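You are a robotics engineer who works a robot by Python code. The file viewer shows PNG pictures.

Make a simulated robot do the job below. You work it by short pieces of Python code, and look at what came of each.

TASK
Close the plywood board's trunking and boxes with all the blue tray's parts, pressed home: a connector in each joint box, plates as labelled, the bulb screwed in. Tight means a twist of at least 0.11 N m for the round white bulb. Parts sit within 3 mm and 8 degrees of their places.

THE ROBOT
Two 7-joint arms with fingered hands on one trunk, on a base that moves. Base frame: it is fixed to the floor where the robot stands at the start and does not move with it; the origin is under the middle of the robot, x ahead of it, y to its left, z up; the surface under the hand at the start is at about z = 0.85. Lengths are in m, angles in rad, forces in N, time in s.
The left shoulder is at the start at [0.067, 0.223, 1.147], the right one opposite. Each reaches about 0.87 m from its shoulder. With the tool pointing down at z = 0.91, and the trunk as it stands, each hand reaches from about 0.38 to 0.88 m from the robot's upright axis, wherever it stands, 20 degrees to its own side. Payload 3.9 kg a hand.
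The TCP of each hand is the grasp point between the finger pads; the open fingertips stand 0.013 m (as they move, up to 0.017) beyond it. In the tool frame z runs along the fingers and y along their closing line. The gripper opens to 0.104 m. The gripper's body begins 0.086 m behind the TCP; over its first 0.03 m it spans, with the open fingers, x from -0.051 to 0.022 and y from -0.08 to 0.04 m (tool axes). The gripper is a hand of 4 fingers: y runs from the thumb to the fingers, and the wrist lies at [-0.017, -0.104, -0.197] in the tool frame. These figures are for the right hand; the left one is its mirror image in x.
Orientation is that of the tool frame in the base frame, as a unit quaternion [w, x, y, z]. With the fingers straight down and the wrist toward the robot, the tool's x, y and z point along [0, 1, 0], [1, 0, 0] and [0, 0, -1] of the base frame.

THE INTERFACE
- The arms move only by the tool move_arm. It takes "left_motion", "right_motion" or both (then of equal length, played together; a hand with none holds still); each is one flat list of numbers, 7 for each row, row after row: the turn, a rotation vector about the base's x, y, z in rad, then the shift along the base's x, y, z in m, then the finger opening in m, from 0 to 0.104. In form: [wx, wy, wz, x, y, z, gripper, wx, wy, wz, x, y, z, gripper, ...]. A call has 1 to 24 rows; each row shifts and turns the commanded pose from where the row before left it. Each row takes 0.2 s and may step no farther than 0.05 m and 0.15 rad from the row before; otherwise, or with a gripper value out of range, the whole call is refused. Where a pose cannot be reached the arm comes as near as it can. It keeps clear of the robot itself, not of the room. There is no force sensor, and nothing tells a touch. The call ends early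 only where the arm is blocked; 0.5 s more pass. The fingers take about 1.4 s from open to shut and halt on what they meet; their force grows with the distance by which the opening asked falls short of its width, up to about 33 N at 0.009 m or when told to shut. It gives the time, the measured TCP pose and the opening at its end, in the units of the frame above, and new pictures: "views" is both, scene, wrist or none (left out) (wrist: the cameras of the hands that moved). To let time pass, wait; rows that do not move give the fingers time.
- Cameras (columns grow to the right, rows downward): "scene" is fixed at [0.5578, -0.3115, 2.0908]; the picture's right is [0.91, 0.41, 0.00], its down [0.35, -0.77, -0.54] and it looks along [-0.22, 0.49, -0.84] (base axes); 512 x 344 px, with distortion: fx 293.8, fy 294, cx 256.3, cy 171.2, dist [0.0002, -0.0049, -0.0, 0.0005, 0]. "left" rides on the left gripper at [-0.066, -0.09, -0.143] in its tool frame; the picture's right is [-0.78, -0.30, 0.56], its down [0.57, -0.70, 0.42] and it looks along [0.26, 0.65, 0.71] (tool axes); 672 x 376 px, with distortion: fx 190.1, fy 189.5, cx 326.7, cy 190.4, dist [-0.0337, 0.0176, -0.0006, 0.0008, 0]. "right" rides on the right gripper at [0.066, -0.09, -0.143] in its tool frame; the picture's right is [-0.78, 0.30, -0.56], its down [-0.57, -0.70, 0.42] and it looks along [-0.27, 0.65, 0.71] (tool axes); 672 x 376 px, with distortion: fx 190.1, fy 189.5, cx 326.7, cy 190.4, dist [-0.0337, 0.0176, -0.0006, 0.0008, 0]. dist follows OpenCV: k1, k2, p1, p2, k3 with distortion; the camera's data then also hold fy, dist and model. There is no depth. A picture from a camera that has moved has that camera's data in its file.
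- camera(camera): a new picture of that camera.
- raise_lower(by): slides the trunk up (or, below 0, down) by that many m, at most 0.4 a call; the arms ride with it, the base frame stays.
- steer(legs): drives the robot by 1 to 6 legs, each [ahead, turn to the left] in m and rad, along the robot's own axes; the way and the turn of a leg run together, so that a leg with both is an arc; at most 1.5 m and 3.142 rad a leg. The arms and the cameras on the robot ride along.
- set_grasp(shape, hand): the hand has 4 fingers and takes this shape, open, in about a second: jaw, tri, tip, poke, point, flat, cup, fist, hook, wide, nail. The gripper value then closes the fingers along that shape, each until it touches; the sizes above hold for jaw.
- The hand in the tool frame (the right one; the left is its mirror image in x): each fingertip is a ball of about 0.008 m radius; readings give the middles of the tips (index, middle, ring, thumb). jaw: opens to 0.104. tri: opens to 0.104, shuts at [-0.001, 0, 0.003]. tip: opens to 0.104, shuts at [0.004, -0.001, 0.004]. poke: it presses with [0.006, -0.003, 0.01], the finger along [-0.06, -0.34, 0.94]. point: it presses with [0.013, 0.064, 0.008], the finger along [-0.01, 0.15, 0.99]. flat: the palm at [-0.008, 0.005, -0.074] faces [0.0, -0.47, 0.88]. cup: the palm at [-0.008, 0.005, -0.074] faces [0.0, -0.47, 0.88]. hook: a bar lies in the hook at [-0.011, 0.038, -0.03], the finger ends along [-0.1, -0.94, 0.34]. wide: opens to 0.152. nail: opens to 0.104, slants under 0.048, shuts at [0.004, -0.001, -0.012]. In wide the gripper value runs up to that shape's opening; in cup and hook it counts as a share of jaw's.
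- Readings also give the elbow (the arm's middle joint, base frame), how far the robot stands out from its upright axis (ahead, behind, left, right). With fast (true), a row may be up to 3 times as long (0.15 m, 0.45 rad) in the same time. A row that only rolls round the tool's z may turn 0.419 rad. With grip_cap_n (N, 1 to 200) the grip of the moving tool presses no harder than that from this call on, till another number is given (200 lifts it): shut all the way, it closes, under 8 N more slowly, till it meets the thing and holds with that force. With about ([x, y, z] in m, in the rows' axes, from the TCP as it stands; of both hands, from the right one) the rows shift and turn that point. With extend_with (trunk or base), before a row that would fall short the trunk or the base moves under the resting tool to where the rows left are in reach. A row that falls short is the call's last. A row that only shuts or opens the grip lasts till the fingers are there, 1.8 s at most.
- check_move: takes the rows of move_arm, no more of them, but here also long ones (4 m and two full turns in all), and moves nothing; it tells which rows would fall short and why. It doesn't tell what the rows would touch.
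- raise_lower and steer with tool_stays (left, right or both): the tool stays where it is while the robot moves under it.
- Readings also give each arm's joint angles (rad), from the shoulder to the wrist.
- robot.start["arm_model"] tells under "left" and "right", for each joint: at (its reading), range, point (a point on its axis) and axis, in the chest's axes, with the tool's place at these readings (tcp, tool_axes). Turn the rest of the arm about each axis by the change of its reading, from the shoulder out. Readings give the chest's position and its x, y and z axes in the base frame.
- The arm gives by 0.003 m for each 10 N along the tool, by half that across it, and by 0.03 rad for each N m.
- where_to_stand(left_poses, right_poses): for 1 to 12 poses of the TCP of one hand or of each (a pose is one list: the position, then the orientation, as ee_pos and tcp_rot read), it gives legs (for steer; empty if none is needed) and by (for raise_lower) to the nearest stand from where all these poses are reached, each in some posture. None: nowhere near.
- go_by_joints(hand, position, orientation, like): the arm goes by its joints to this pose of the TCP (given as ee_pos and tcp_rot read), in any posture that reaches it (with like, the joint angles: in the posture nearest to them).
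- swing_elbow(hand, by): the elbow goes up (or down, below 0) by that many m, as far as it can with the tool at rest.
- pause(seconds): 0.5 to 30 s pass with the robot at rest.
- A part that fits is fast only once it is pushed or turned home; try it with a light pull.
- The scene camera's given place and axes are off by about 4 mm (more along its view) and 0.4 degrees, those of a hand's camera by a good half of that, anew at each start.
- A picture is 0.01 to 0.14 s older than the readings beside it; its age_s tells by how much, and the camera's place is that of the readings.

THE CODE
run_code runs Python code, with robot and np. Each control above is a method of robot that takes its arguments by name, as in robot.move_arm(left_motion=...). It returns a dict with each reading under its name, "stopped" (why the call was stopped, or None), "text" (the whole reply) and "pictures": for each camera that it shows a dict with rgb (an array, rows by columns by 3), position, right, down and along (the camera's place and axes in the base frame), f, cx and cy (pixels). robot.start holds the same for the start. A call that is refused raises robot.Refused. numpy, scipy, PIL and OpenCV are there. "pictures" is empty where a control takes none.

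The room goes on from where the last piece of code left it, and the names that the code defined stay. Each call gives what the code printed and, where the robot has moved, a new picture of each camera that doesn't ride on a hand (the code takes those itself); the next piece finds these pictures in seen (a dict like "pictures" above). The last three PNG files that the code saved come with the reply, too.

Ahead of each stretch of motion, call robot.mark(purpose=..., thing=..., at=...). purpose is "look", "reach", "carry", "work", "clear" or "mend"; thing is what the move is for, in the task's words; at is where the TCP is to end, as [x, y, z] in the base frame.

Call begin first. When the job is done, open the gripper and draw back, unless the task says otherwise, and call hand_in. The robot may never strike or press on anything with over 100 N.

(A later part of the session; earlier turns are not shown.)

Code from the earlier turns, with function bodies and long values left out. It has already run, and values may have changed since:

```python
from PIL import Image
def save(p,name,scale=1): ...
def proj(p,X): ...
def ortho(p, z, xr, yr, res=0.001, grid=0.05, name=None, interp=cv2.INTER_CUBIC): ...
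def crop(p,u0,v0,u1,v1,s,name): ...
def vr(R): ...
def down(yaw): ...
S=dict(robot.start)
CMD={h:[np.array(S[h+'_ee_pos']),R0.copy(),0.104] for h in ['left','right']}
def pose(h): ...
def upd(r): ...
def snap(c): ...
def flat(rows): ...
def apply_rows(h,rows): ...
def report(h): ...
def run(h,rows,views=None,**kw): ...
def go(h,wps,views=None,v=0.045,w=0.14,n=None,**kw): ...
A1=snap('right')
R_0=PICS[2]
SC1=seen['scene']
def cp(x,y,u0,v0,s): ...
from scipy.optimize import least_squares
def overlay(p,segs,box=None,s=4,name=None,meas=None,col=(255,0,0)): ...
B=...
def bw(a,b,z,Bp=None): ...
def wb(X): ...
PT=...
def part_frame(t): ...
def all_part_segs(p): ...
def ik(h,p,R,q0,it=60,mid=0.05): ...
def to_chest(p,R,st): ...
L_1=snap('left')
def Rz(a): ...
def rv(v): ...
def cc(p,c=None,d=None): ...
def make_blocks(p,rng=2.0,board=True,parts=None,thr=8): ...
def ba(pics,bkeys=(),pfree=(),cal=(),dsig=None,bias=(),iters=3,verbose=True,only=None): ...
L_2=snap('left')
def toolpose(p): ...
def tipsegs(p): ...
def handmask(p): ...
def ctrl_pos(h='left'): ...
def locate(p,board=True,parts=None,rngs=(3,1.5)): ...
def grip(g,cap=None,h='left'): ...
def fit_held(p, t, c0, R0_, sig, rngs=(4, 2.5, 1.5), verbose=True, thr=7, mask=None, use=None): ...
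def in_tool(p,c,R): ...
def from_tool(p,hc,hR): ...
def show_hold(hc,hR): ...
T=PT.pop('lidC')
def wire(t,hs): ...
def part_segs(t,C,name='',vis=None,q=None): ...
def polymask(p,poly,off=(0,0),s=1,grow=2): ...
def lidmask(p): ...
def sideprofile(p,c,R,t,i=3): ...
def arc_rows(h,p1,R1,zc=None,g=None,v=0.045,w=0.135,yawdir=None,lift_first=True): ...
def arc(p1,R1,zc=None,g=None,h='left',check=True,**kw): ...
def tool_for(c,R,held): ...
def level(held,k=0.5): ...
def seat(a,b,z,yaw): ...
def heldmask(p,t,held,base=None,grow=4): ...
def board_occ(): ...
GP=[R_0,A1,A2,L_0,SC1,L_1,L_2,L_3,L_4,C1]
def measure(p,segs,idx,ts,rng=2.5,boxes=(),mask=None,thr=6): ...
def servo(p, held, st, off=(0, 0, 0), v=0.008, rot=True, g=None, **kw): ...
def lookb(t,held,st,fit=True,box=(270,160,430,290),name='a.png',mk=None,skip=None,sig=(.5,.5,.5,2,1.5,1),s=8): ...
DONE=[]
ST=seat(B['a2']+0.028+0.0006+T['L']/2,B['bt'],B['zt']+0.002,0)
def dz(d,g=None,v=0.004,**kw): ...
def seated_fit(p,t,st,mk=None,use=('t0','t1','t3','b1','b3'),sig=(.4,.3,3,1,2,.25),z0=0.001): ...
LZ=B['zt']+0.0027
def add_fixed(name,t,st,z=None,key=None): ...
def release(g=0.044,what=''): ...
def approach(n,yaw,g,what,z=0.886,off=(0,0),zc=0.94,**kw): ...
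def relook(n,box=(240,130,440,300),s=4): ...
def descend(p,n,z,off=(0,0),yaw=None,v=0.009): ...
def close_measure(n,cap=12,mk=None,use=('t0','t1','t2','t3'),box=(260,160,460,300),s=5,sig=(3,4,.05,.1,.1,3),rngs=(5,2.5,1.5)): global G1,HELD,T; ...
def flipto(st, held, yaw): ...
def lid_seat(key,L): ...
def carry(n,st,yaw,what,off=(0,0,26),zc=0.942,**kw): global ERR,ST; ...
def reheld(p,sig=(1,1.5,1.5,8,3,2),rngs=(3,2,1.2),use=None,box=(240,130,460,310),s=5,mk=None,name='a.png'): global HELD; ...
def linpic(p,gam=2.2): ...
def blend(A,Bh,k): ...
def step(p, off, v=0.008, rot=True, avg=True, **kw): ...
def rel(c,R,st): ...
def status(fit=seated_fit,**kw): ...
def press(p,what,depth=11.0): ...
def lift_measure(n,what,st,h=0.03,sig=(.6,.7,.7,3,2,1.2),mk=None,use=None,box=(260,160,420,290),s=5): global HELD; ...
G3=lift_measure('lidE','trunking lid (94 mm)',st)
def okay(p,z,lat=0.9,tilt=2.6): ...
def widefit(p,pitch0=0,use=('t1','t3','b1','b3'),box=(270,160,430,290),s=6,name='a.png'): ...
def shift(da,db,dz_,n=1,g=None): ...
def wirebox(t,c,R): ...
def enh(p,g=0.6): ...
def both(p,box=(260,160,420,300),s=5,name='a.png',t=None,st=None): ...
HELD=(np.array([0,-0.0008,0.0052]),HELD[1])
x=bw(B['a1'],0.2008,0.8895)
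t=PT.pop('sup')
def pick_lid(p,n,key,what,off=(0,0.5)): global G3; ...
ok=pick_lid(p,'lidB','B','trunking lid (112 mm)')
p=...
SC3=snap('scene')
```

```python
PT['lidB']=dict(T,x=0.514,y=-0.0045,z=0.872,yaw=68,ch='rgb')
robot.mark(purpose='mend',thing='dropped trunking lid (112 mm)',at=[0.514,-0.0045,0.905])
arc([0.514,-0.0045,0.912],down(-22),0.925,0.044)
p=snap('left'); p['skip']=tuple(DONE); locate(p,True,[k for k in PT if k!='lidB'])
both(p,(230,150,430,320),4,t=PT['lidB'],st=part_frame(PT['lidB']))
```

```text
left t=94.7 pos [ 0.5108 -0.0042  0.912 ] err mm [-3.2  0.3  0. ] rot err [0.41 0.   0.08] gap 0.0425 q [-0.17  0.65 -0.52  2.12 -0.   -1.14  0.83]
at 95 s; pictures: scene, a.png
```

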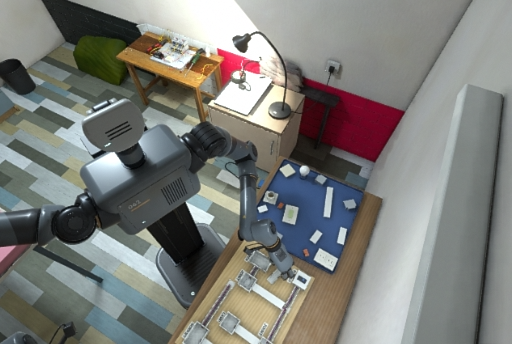

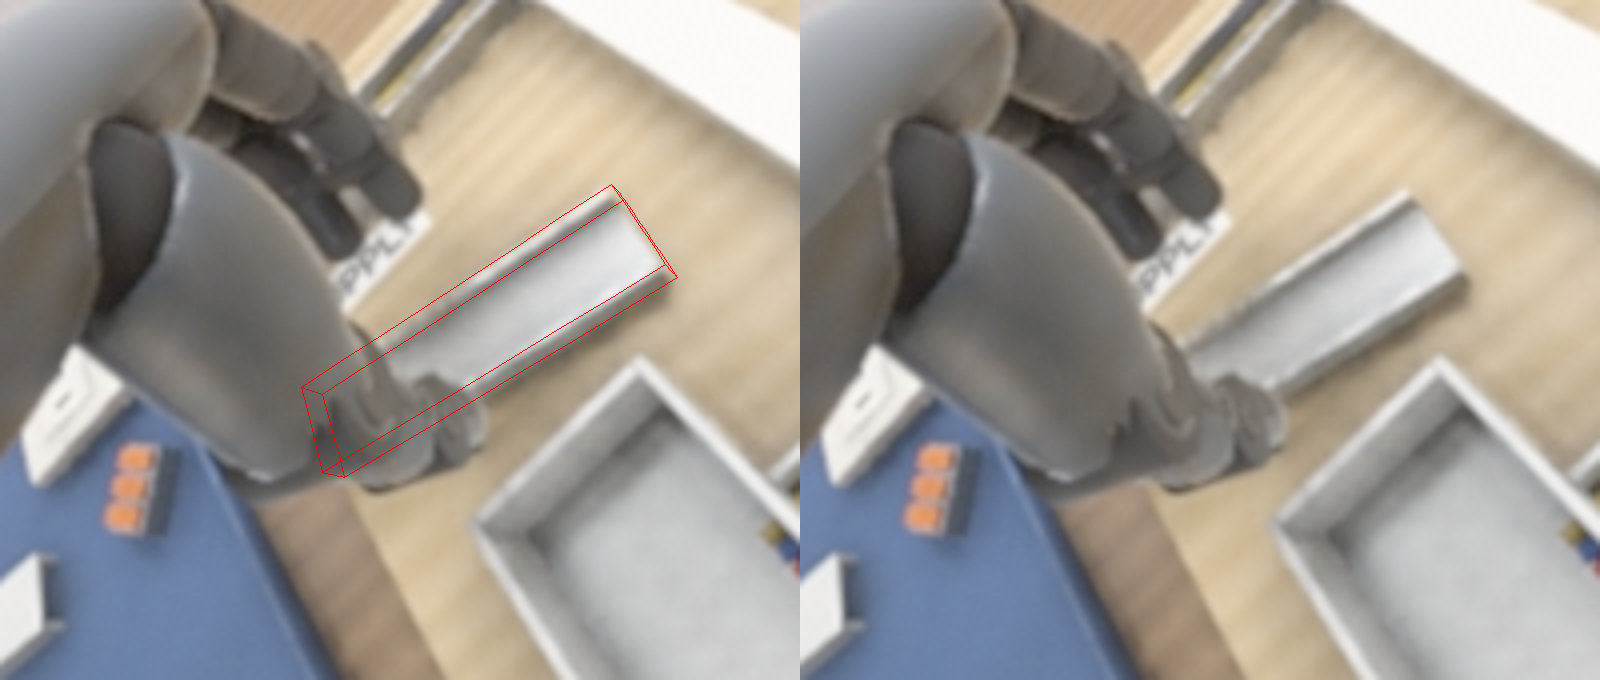

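```python
t=PT['lidB']; c,R=fit_held(p,dict(t,ch='rgb'),*part_frame(t),(3,3,.3,.1,.1,3),rngs=(3,2,1.2),mask=handmask(p),use=['t1','t2','t3'])
t.update(x=c[0],y=c[1],z=c[2],yaw=np.degrees(np.arctan2(R[1,0],R[0,0]))); print(t)
overlay(cc(p),p['hsegs'],(280,170,430,290),5,'a.png',p['hmeas'])
def stand(): return (S['chest position'][0],S['chest position'][1],np.degrees(np.arctan2(S['chest axes'][0][1],S['chest axes'][0][0])),S['chest position'][2])
print(stand())
def path_ik(h,q,p0,R0_,p1,R1,n=14):
    a=vr(R1@R0_.T); worst=9;we=0
    for s in np.linspace(0,1,n)[1:]:
        q,e,mg,pt=ik(h,*to_chest(p0+(np.array(p1)-p0)*s,rv(a*s)@R0_,stand()),q,it=25); worst=min(worst,mg);we=max(we,e)
    return q,round(we,4),round(worst,2),(Rz(stand()[2])@pt[3]+[0,0,stand()[3]]).round(2)
for hd,pitch in[(-26,0),(-26,25),(-15,20)]:
    Rb=Rz(hd)@rv([0,np.radians(pitch),0]); X=Rz(-26)@np.array([0.50,0,1.05])
    RL=Rb@np.array([[0,1,0],[0,0,-1],[-1,0,0.]]); RR=Rb@np.array([[0,1,0],[0,0,1],[1,0,0.]])
    print(hd,pitch,np.linalg.det(RL),np.linalg.det(RR),X.round(3))
    r=path_ik('left',np.array(S['left_joint angles']),CMD['left'][0],CMD['left'][1],X,RL); print(' L',r[0].round(2),r[1:])
    r=path_ik('right',np.array(S['right_joint angles']),*pose('right'),X+Rb@[0,0,0.05],RR); print(' R',r[0].round(2),r[1:])
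    r=path_ik('right',r[0],X+Rb@[0,0,0.05],RR,[0.58,-0.19,0.885],down(-8)); print(' R place',r[0].round(2),r[1:])
```

```text
held dx [ 1.64  2.43 -0.48  0.09 -0.03  0.79] sd [0.18 0.23 0.3  0.1  0.1  0.19] {'t1': (25, -1.38), 't2': (15, -0.05), 't3': (41, -1.12)}
{'x': np.float64(0.512363558069798), 'y': np.float64(-0.0020699909163436336), 'yaw': np.float64(68.78532471059164), 'L': np.float64(0.1120641892680295), 'W': 0.0275, 'z': np.float64(0.8715153511463682), 'h': 0.0105, 'k': 'lid', 'ch': 'rgb'}
(0.0004, -0.0013, np.float64(-26.16021317742348), 1.3369)
-26 0 1.0000000000000002 1.0000000000000002 [ 0.449 -0.219  1.05 ]
 L [-0.16  0.21 -0.26  1.98  1.48 -0.67  0.33] (np.float64(0.0), np.float64(0.33), array([0.17, 0.23, 1.05]))
 R [-0.14  0.06 -0.16  1.72 -1.55  0.81 -3.  ] (np.float64(0.3138), np.float64(0.0), array([-0.05, -0.24,  1.05]))
 R place [ 1.17  0.32 -1.43  1.04 -2.38  0.76 -2.16] (np.float64(0.0303), np.float64(0.0), array([ 0.22, -0.36,  1.24]))
-26 25 1.0 1.0 [ 0.449 -0.219  1.05 ]
 L [-0.16  0.1  -0.25  2.07  1.   -0.92  1.01] (np.float64(0.0), np.float64(0.35), array([0.15, 0.2 , 1.05]))
 R [ 0.28  0.87 -0.78  1.79 -1.07  0.23 -2.51] (np.float64(0.0), np.float64(0.13), array([-0.04, -0.46,  1.15]))
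 R place [ 1.26  0.31 -1.58  1.02 -2.28  0.71 -2.09] (np.float64(0.0), np.float64(0.52), array([ 0.23, -0.36,  1.26]))
-15 20 1.0 1.0 [ 0.449 -0.219  1.05 ]
 L [-0.28  0.1  -0.38  2.12  0.79 -0.65  1.08] (np.float64(0.0), np.float64(0.32), array([0.12, 0.21, 1.05]))
 R [ 0.15  0.5  -0.39  1.63 -1.36  0.76 -2.63] (np.float64(0.0), np.float64(0.06), array([-0.03, -0.38,  1.08]))
 R place [ 1.15  0.32 -1.42  1.04 -2.39  0.77 -2.17] (np.float64(0.0), np.float64(0.36), array([ 0.22, -0.36,  1.23]))
at 95 s; pictures: a.png
```

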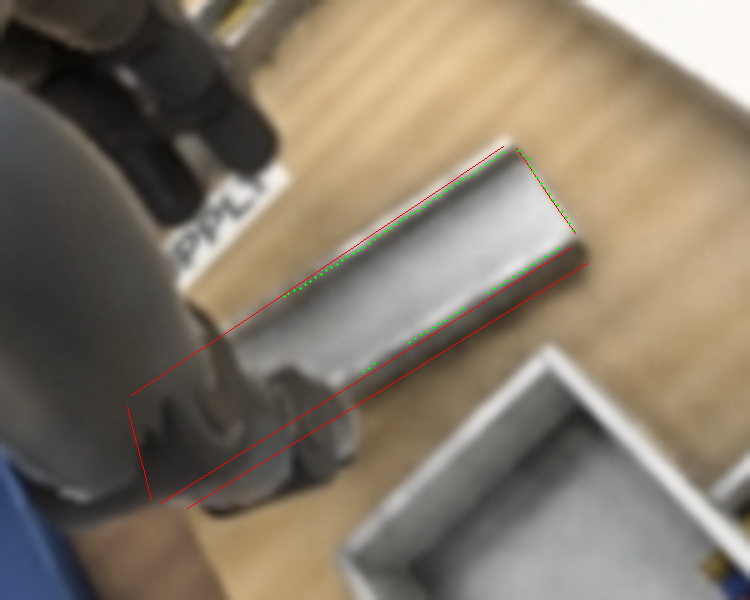

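```python
t['x']+=0.0006
robot.mark(purpose='mend',thing='dropped trunking lid (112 mm)',at=[0.523,0.028,0.877])
R=down(t['yaw']-90); tgt=np.array([t['x'],t['y'],0])+R@np.array([0.031,-0.002,0])
go('left',[([tgt[0]+0.001,tgt[1],0.897],R,0.036)],v=0.02)
p=snap('left'); p['skip']=tuple(DONE); locate(p,True,[k for k in PT if k!='lidB'])
descend(p,'lidB',0.8768,(31,-2),v=0.007)
q=snap('left'); q['skip']=tuple(DONE); tp,tR=locate(q,True,[k for k in PT if k!='lidB']); print(tp.round(4),(tp-CMD['left'][0]).round(4),np.round(q['tips']*1e3,1))
overlay(cc(q),wirebox(t,*part_frame(t))+tipsegs(q),(270,140,460,280),5,'a.png');
```

```text
left t=95.5 pos [0.5213 0.0286 0.8968] err mm [-2.   1.  -0.2] rot err [ 0.32 -0.06 -0.13] gap 0.0351 q [-0.22  0.71 -0.47  2.09  0.03 -1.05  0.83]
left t=96.6 pos [0.5211 0.0289 0.8764] err mm [-2.6  2.  -0.8] rot err [ 0.32 -0.06 -0.13] gap 0.0357 q [-0.22  0.68 -0.49  2.03  0.   -1.    0.83]
[0.5225 0.0276 0.8771] [-0.0012  0.0007 -0.0001] [[ -8.8  24.7   3.7]
 [ 10.4  25.7   3.9]
 [ 30.1  -6.7 -53.7]
 [ -0.2 -27.    3.4]]
at 97 s; pictures: scene, a.png
```

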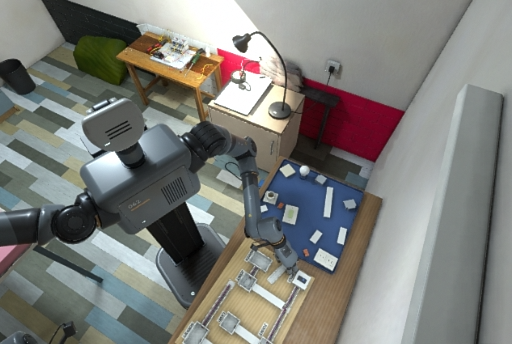

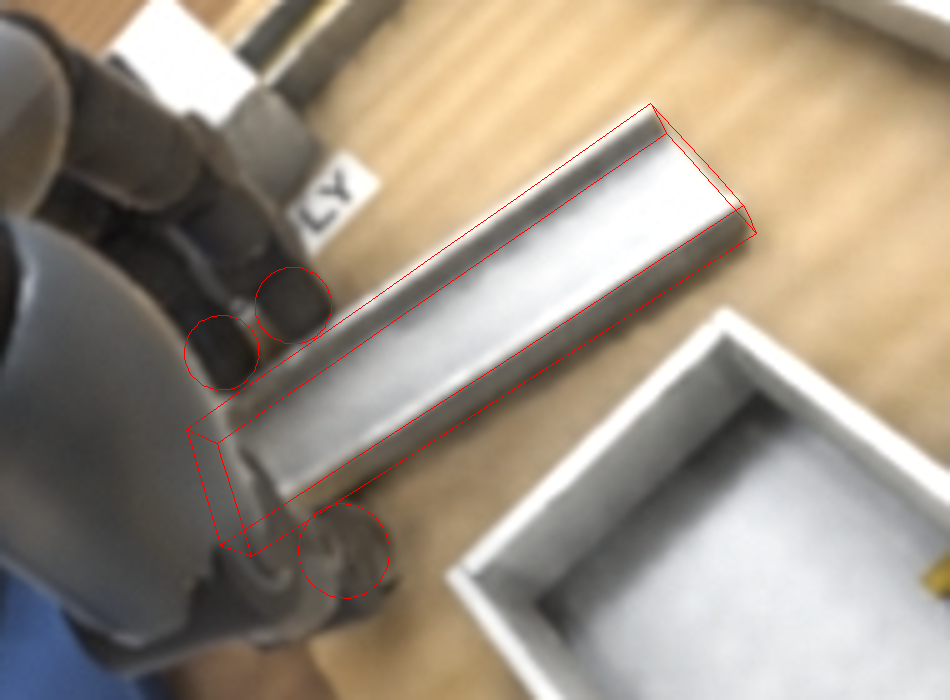

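```python
dz(-1.5); grip(0.0,6); upd(robot.pause(seconds=0.5))
q=snap('left'); q['skip']=tuple(DONE); tp,tR=locate(q,True,[k for k in PT if k!='lidB']); print(S['left_finger_gap'],tp.round(4),(tp-CMD['left'][0]).round(4),np.round(q['tips']*1e3,1))
overlay(cc(q),wirebox(t,*part_frame(t))+tipsegs(q),(270,140,460,280),5,'a.png'); G1=q
```

```text
left t=97.0 pos [0.5211 0.0293 0.876 ] err mm [-2.6  2.4  0.3] rot err [ 0.22 -0.12 -0.13] gap 0.0358 q [-0.22  0.68 -0.49  2.03  0.   -1.    0.83]
left t=97.7 pos [0.521  0.0289 0.8764] err mm [-2.7  2.   0.7] rot err [ 0.22 -0.12 -0.13] gap 0.0247 q [-0.22  0.68 -0.49  2.03  0.   -1.    0.83]
0.0243 [0.522  0.0277 0.8767] [-0.0017  0.0008  0.0011] [[ -8.5  19.    4.2]
 [ 10.9  18.1   4. ]
 [ 29.9  -6.8 -57.1]
 [ -0.1 -22.2   3.4]]
at 98 s; pictures: scene, a.png
```

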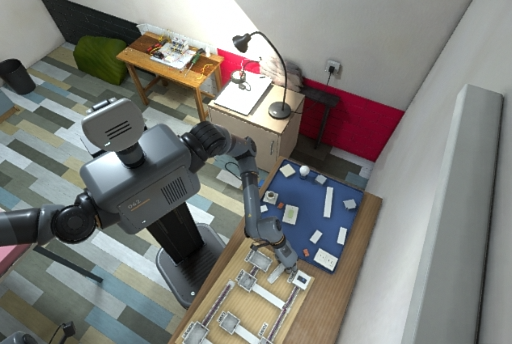

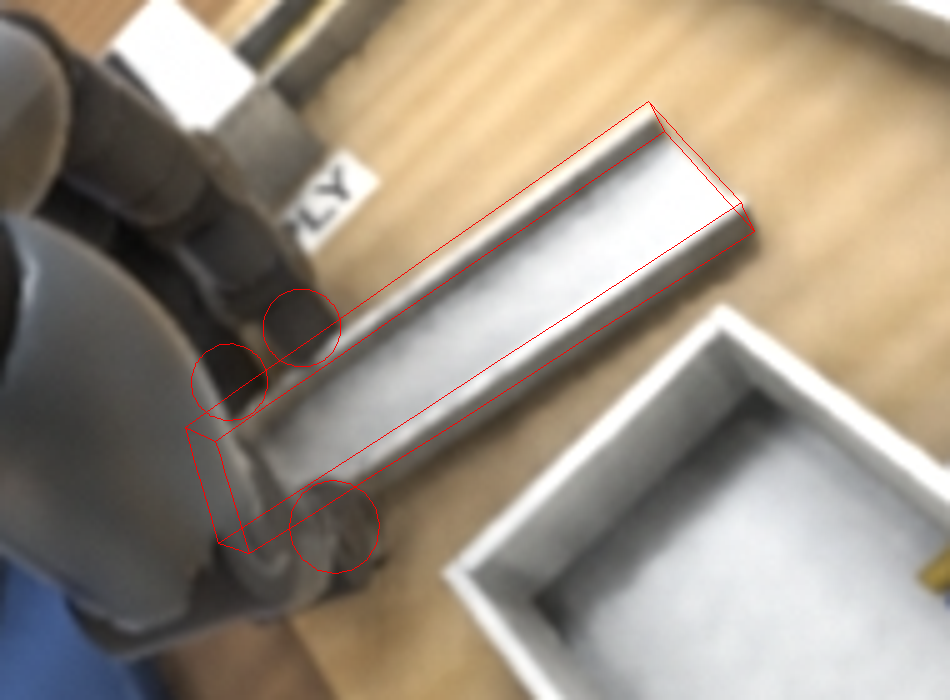

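```python
robot.mark(purpose='mend',thing='dropped trunking lid (112 mm)',at=[0.449,-0.219,1.05])
go('left',[(CMD['left'][0]+[0,0,0.024],None,None)],v=0.008)
q1=snap('left'); g1=S['left_finger_gap']
upd(robot.set_grasp(shape='tri',hand='right')); upd(robot.pause(seconds=1.5))
q2=snap('left'); print(g1,S['left_finger_gap'],S['right_fingertips'])
a=crop(q1,280,150,440,270,5,None); b=crop(q2,280,150,440,270,5,None)
Image.fromarray(np.hstack([np.array(a),np.array(b)])).save('a.png')
c,cs=ctrl_pos('right'); print(c,CMD['right'][0],S['right_ee_pos']); CMD['right'][0]=c; CMD['right'][1]=down(-26.16); print(np.degrees(vr(pose('right')[1]@CMD['right'][1].T)))
c,cs=ctrl_pos('left'); print(c-CMD['left'][0])
```

```text
left t=99.2 pos [0.5221 0.0269 0.8994] err mm [-1.6  0.  -0.3] rot err [ 0.32 -0.06 -0.13] gap 0.0241 q [-0.22  0.7  -0.47  2.09  0.03 -1.05  0.82]
0.0241 0.023 [[0.0116, 0.0593, 0.0023], [-0.0103, 0.0605, 0.0046], [-0.0309, -0.007, -0.0542], [0.0005, -0.0592, 0.0006]]
[ 0.22849298 -0.53458876  1.231825  ] [ 0.2291 -0.5351  1.2317] [0.2284, -0.5354, 1.2326]
[0.         0.         0.01291018]
[-0.00100417  0.00073427 -0.00057726]
at 102 s; pictures: scene, a.png
```

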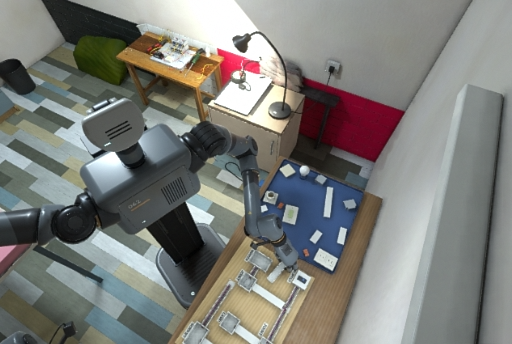

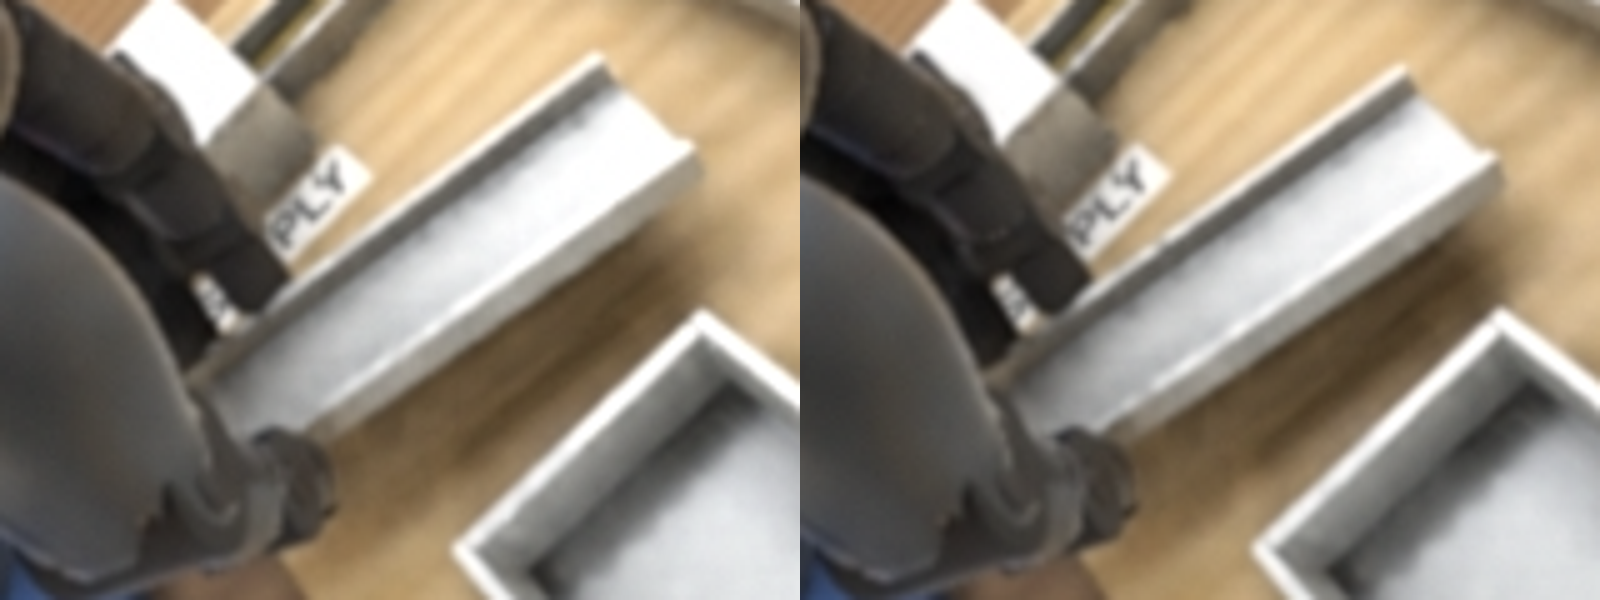

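```python
qs=[q1,q2]
for k in range(2):
    upd(robot.pause(seconds=1.0)); qs.append(snap('left')); print(S['time'],S['left_finger_gap'],np.round(np.array(S['left_fingertips'])*1e3,1).tolist())
Image.fromarray(np.vstack([np.hstack([np.array(crop(q,300,150,440,260,5,None)) for q in qs[i:i+2]]) for i in(0,2)])).save('a.png')
```

```text
102.6 0.023 [[-8.5, 19.0, 4.2], [10.9, 18.1, 4.0], [30.0, -4.3, -64.3], [-0.1, -22.2, 3.4]]
103.6 0.023 [[-8.5, 19.0, 4.2], [10.9, 18.1, 4.0], [30.0, -4.3, -64.3], [-0.1, -22.2, 3.4]]
at 104 s; pictures: scene, a.png
```

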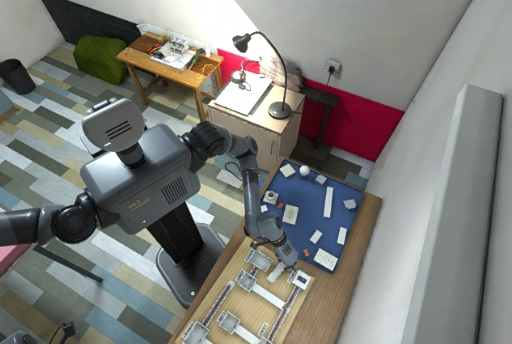

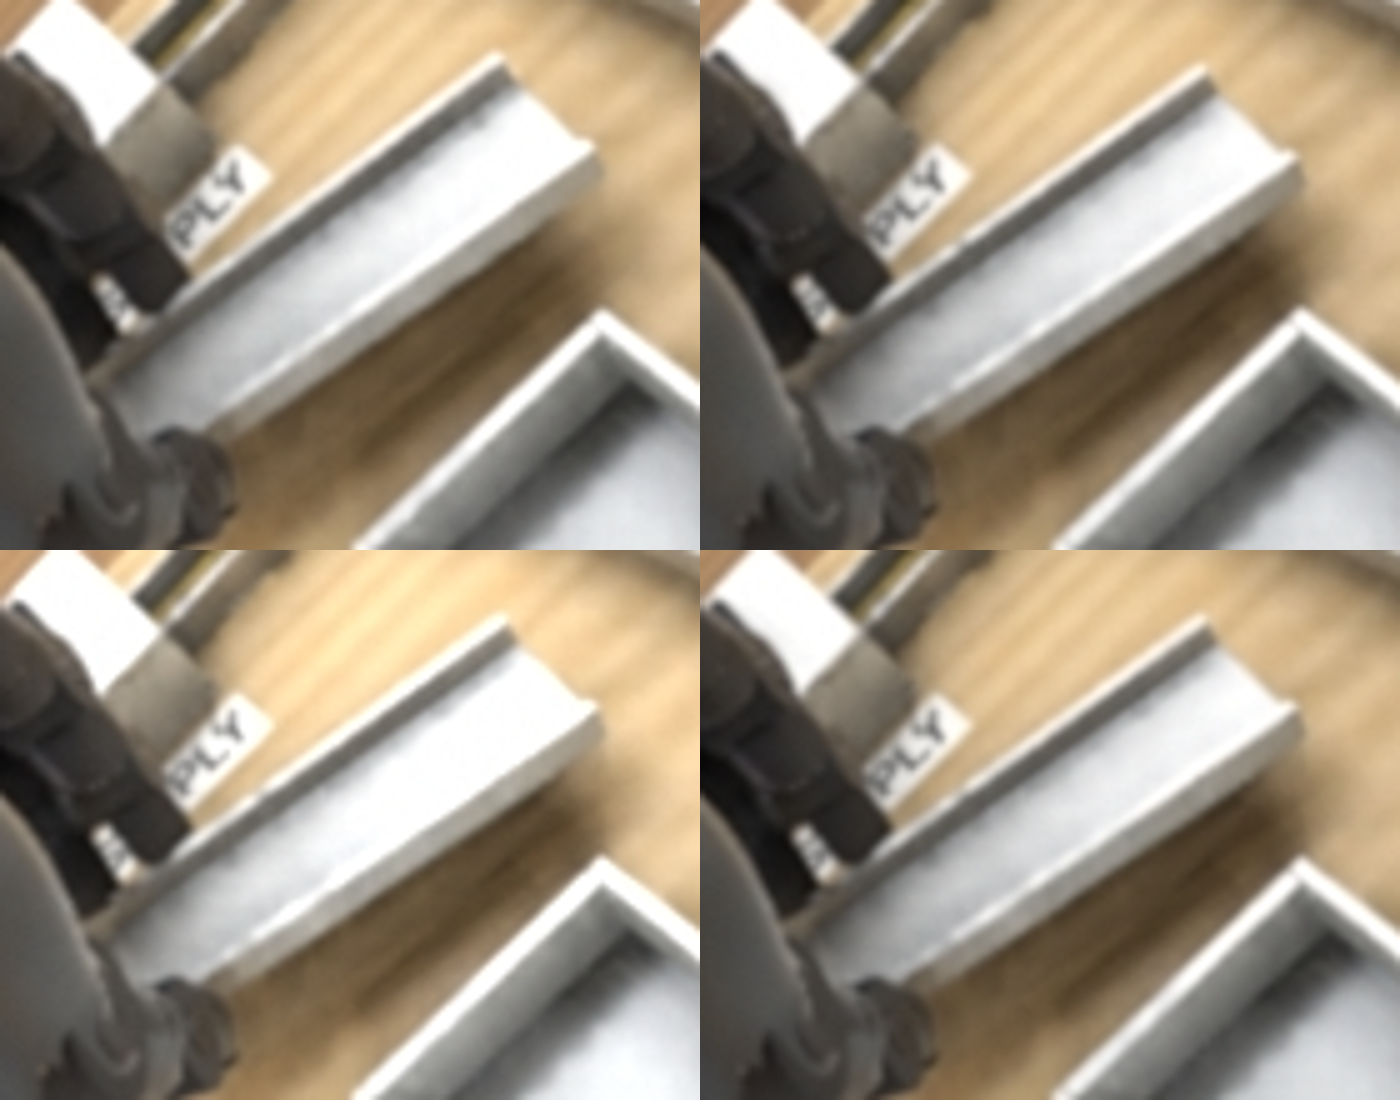

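```python
Rb=Rz(-26)@rv([0,np.radians(25),0]); XH=Rz(-26)@np.array([0.52,0.02,1.04])
RL=Rb@np.array([[0,1,0],[0,0,-1],[-1,0,0.]]); RR=Rb@np.array([[0,1,0],[0,0,1],[1,0,0.]])
XR=XH+RL@np.array([-0.052,0,0.075])
def lin_rows(h,p1,R1,g,n,zfirst=False):
    p0,R0_,g0=CMD[h]; a=vr(R1@R0_.T); w=np.ones(n); w[0]=.5;w[-1]=.35;w[-2]=.75; u=np.r_[0,np.cumsum(w)]/w.sum()
    s=u; sz=u
    if zfirst: sz=1-(1-u)**2; s=0.5*u+0.5*u**1.6
    X=np.c_[p0[0]+(p1[0]-p0[0])*s,p0[1]+(p1[1]-p0[1])*s,p0[2]+(p1[2]-p0[2])*sz]
    return np.array([list(a*(s[i+1]-s[i]))+list(X[i+1]-X[i])+[g0+(g-g0)*min(1,u[i+1]*1.5)] for i in range(n)])
rl=lin_rows('left',XH,RL,0.0,19,True); rr=lin_rows('right',XR,RR,0.048,19)
print(np.linalg.norm(rl[:,:3],axis=1).max(),np.linalg.norm(rr[:,:3],axis=1).max(),XH,XR)
tx=robot.check_move(left_motion=flat(rl),right_motion=flat(rr))['text']; print(tx)
def run2(rl,rr,**kw):
    r=robot.move_arm(left_motion=flat(rl),right_motion=flat(rr),**kw); upd(r); apply_rows('left',rl); apply_rows('right',rr)
    if r['stopped']: print(r['text'])
    report('left');report('right'); return r
if tx.startswith('every row is in reach'):
    run2(rl,rr); HL=snap('left'); HR=snap('right'); save(HL,'a.png',1.5); save(HR,'b.png',1.5)
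```

```text
0.11425088846633165 0.09187901291857582 [ 0.47614033 -0.20997712  1.04      ] [ 0.46301452 -0.28702038  1.087128  ]
every row is in reach
left fingertips at the last pose, as now bent (base frame): [[0.492, -0.222, 1.039], [0.484, -0.218, 1.022], [0.488, -0.145, 1.014], [0.456, -0.203, 1.049]]
right fingertips at the last pose, as now bent (base frame): [[0.517, -0.31, 1.074], [0.51, -0.305, 1.052], [0.422, -0.327, 1.063], [0.415, -0.262, 1.113]]
left t=107.9 pos [ 0.4766 -0.2079  1.0392] err mm [ 0.5  2.1 -0.8] rot err [-0.07  0.11 -0.33] gap 0.0229 q [-0.09  0.22 -0.24  1.99  1.14 -0.85  1.  ]
right t=107.9 pos [ 0.4623 -0.2868  1.087 ] err mm [-0.7  0.2 -0.1] rot err [ 0.06  0.08 -0.24] gap 0.0475 q [ 0.3   1.   -0.84  1.78 -0.49  0.24 -3.02]
at 108 s; pictures: scene, a.png, b.png
```

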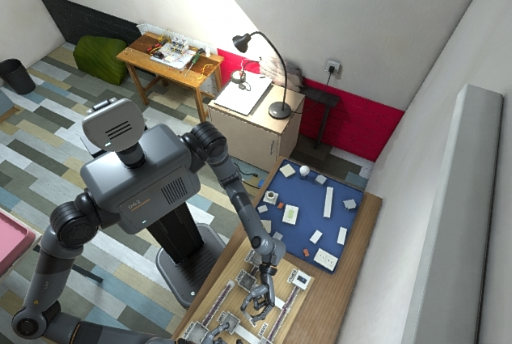

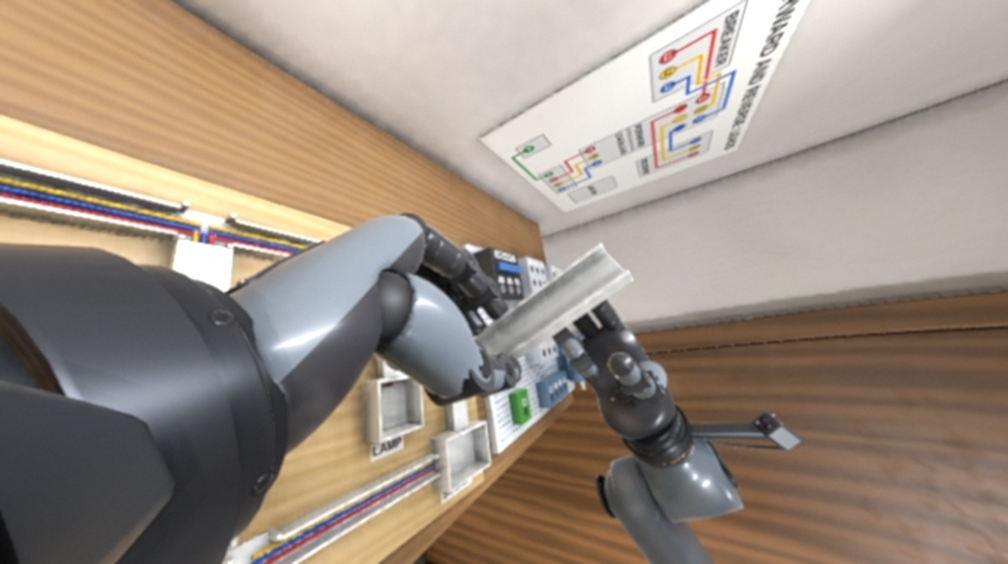

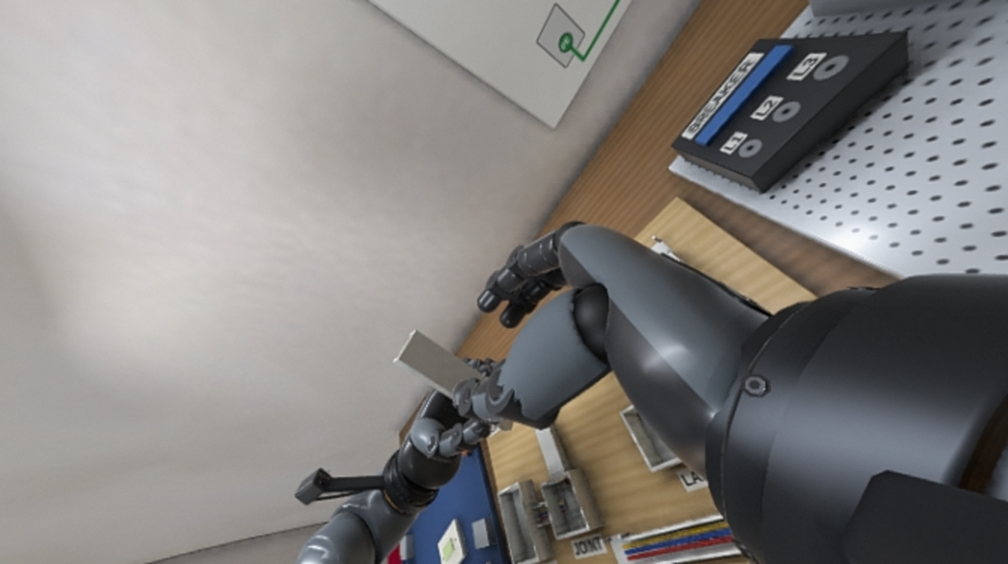

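```python
T=PT.pop('lidB')
tp,tR=toolpose(HL)
# lid frame: x along the lid, z out of its top face (= left tool z)
c0=tp+tR@np.array([-0.031,-0.0015,0.0052+0.0105+0.001]); R0_=tR@rv([0,np.radians(2),0])@Rz(-2)
a=overlay(cc(HL),wirebox(T,c0,R0_),(305,150,435,260),7); b=overlay(cc(HR),wirebox(T,c0,R0_),(245,205,375,315),7)
Image.fromarray(np.hstack([np.array(a),np.array(b)])).save('a.png')
```

```text
at 108 s; pictures: a.png
```

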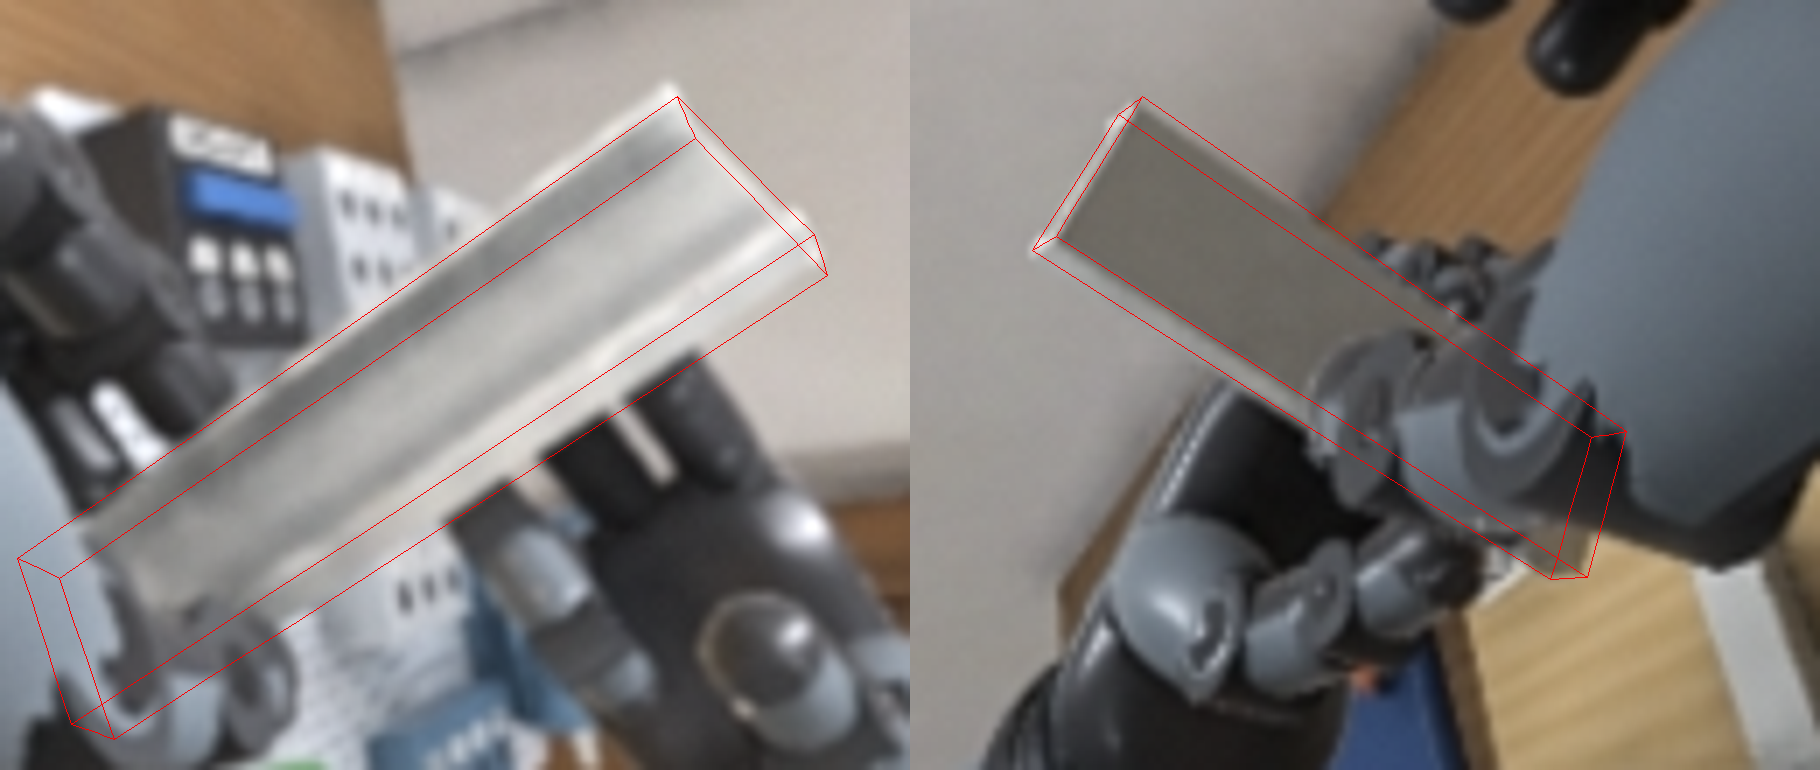

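```python
L_,W_,h_=T['L'],T['W'],T['h']
obs=[(HL,[-L_/2,W_/2,-h_],cp(669,84,305,150,7)),(HL,[-L_/2,-W_/2,0],cp(826,268,305,150,7)),
     (HR,[-L_/2,W_/2,0],cp(230,98,245,205,7)),(HR,[-L_/2,-W_/2,0],cp(146,237,245,205,7)),(HR,[-L_/2,-W_/2,-h_],cp(121,252,245,205,7)),(HR,[L_/2,-W_/2,0],cp(678,572,245,205,7)),(HL,[0.015,W_/2,-h_],None)]
def resf(x):
    c=c0+R0_@x[:3]*1e-3;R=R0_@rv(np.radians(x[3:]))
    return np.r_[np.concatenate([proj(cc(p),c+R@np.array(X))-uv for p,X,uv in obs if uv is not None])/0.6,x/np.array([1.5,1.5,1.5,3,2,2])]
s=least_squares(resf,np.zeros(6)); print(s.x.round(2),s.fun.round(1)); cL=c0+R0_@s.x[:3]*1e-3;RLid=R0_@rv(np.radians(s.x[3:]))
RRt=RLid@np.diag([-1,1,-1.]); print(np.degrees(vr(RRt@RR.T)))
XR2=cL+RRt@np.array([0.013,0.001,-0.0035]); tpR,tRR=toolpose(HR); e=tpR-CMD['right'][0]; print(e)
rr=lin_rows('right',XR2-e,RRt@tRR.T@CMD['right'][1],0.046,6)
tx=robot.check_move(right_motion=flat(rr))['text']; print(tx)
if tx.startswith('every row is in reach'):
    run('right',rr); HL2=snap('left'); HR2=snap('right')
    a=overlay(cc(HL2),wirebox(T,cL,RLid),(305,150,435,260),6); b=overlay(cc(HR2),wirebox(T,cL,RLid)+tipsegs(HR2),(245,170,375,280),6)
    Image.fromarray(np.hstack([np.array(a),np.array(b)])).save('a.png'); print(S['left_finger_gap'],S['right_fingertips'])
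```

```text
[-0.02  0.62 -1.03 -0.79 -0.8   0.14] [ 0.6  0.7 -0.7 -0.3 -0.2 -0.1 -0.5 -0.3  0.1 -0.1  0.2  0.2 -0.   0.4
 -0.7 -0.3 -0.4  0.1]
[ 2.21498132  1.09983617 -0.00293946]
[-0.00163202 -0.00115726 -0.00144109]
every row is in reach
right fingertips at the last pose, as now bent (base frame): [[0.518, -0.243, 1.075], [0.508, -0.238, 1.057], [0.445, -0.272, 1.055], [0.461, -0.217, 1.095]]
right t=109.4 pos [ 0.4862 -0.2318  1.0802] err mm [0.2 1.  0.3] rot err [-0.18 -0.09 -0.1 ] gap 0.0468 q [ 0.34  0.83 -0.85  1.71 -0.85  0.22 -2.71]
0.0229 [[0.0104, 0.0303, 0.0037], [-0.0109, 0.0313, 0.0039], [-0.0309, -0.007, -0.0542], [0.0002, -0.0319, 0.0035]]
at 109 s; pictures: scene, a.png
```

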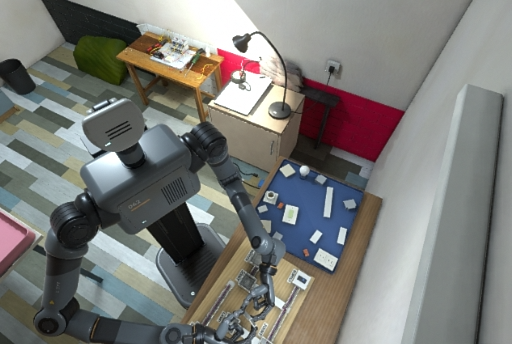

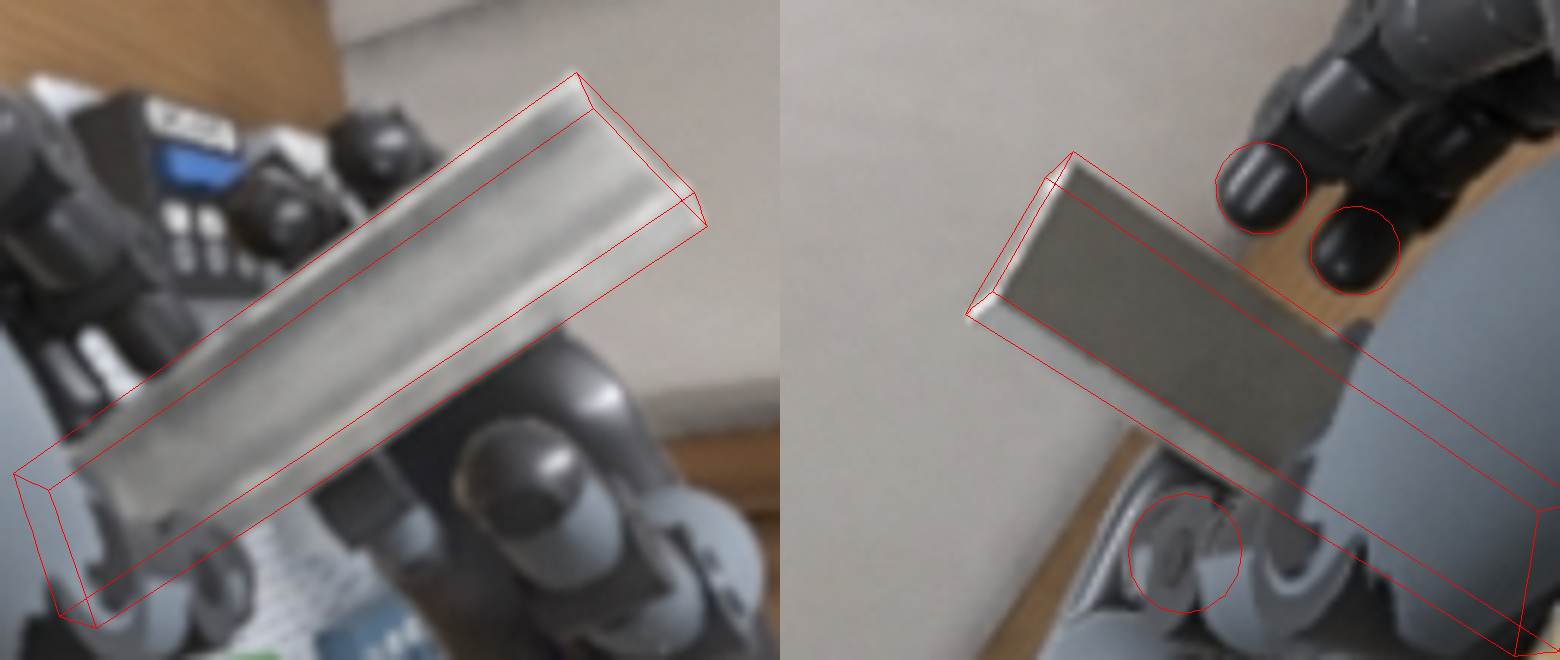

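```python
run('right',[[0,0,0,0,0,0,0.019]],grip_cap_n=8); upd(robot.pause(seconds=0.5))
HL2=snap('left'); HR2=snap('right')
a=overlay(cc(HL2),wirebox(T,cL,RLid),(305,150,435,260),6); b=overlay(cc(HR2),wirebox(T,cL,RLid)+tipsegs(HR2),(245,170,375,280),6)
Image.fromarray(np.hstack([np.array(a),np.array(b)])).save('a.png'); print(S['left_finger_gap'],S['right_finger_gap'],S['right_fingertips'])
```

```text
right t=110.7 pos [ 0.4863 -0.2321  1.0801] err mm [0.3 0.7 0.2] rot err [-0.12 -0.03 -0.18] gap 0.0257 q [ 0.34  0.83 -0.85  1.71 -0.84  0.21 -2.71]
0.0229 0.0246 [[0.0097, 0.0198, 0.0043], [-0.0111, 0.0205, 0.0036], [-0.0295, -0.006, -0.0624], [-0.0003, -0.0194, 0.0023]]
at 111 s; pictures: scene, a.png
```

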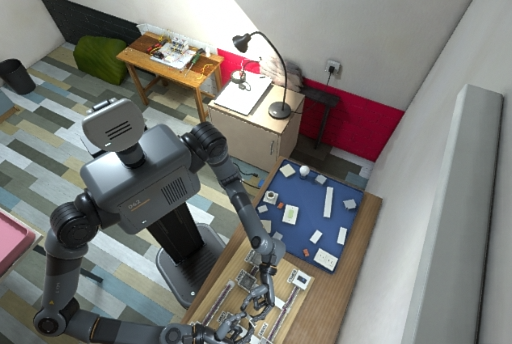

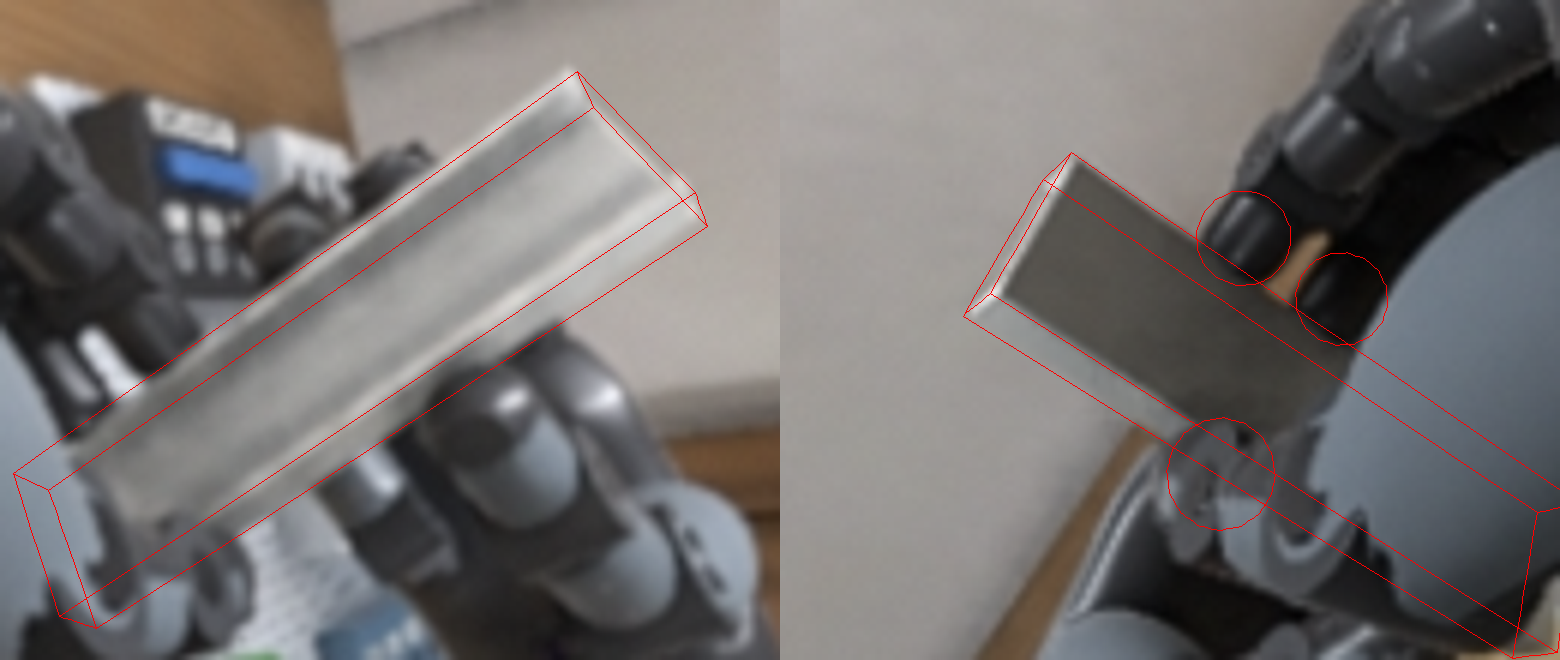

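```python
robot.mark(purpose='clear',thing='trunking lid (112 mm)',at=[float(x) for x in CMD['left'][0]+RL@np.array([0,0,-0.04])])
grip(0.044,6)
go('left',[(CMD['left'][0]+RL@np.array([0.0,0,-0.04]),None,None)],n=3)
HL3=snap('left'); HR3=snap('right'); print(S['right_finger_gap'])
a=overlay(cc(HL3),wirebox(T,cL,RLid),(320,165,450,275),6); b=overlay(cc(HR3),wirebox(T,cL,RLid),(255,180,395,290),6)
Image.fromarray(np.hstack([np.array(a),np.array(b)])).save('a.png')
```

```text
left t=112.7 pos [ 0.4764 -0.2081  1.039 ] err mm [ 0.3  1.9 -1. ] rot err [-0.04 -0.09 -0.28] gap 0.0436 q [-0.09  0.22 -0.25  1.99  1.14 -0.85  1.  ]
left t=113.7 pos [ 0.4915 -0.1723  1.0386] err mm [-2.2  1.7 -1.4] rot err [ 0.09 -0.   -0.3 ] gap 0.0439 q [-0.11  0.28 -0.16  2.    1.26 -0.9   0.94]
0.0245
at 114 s; pictures: scene, a.png
```

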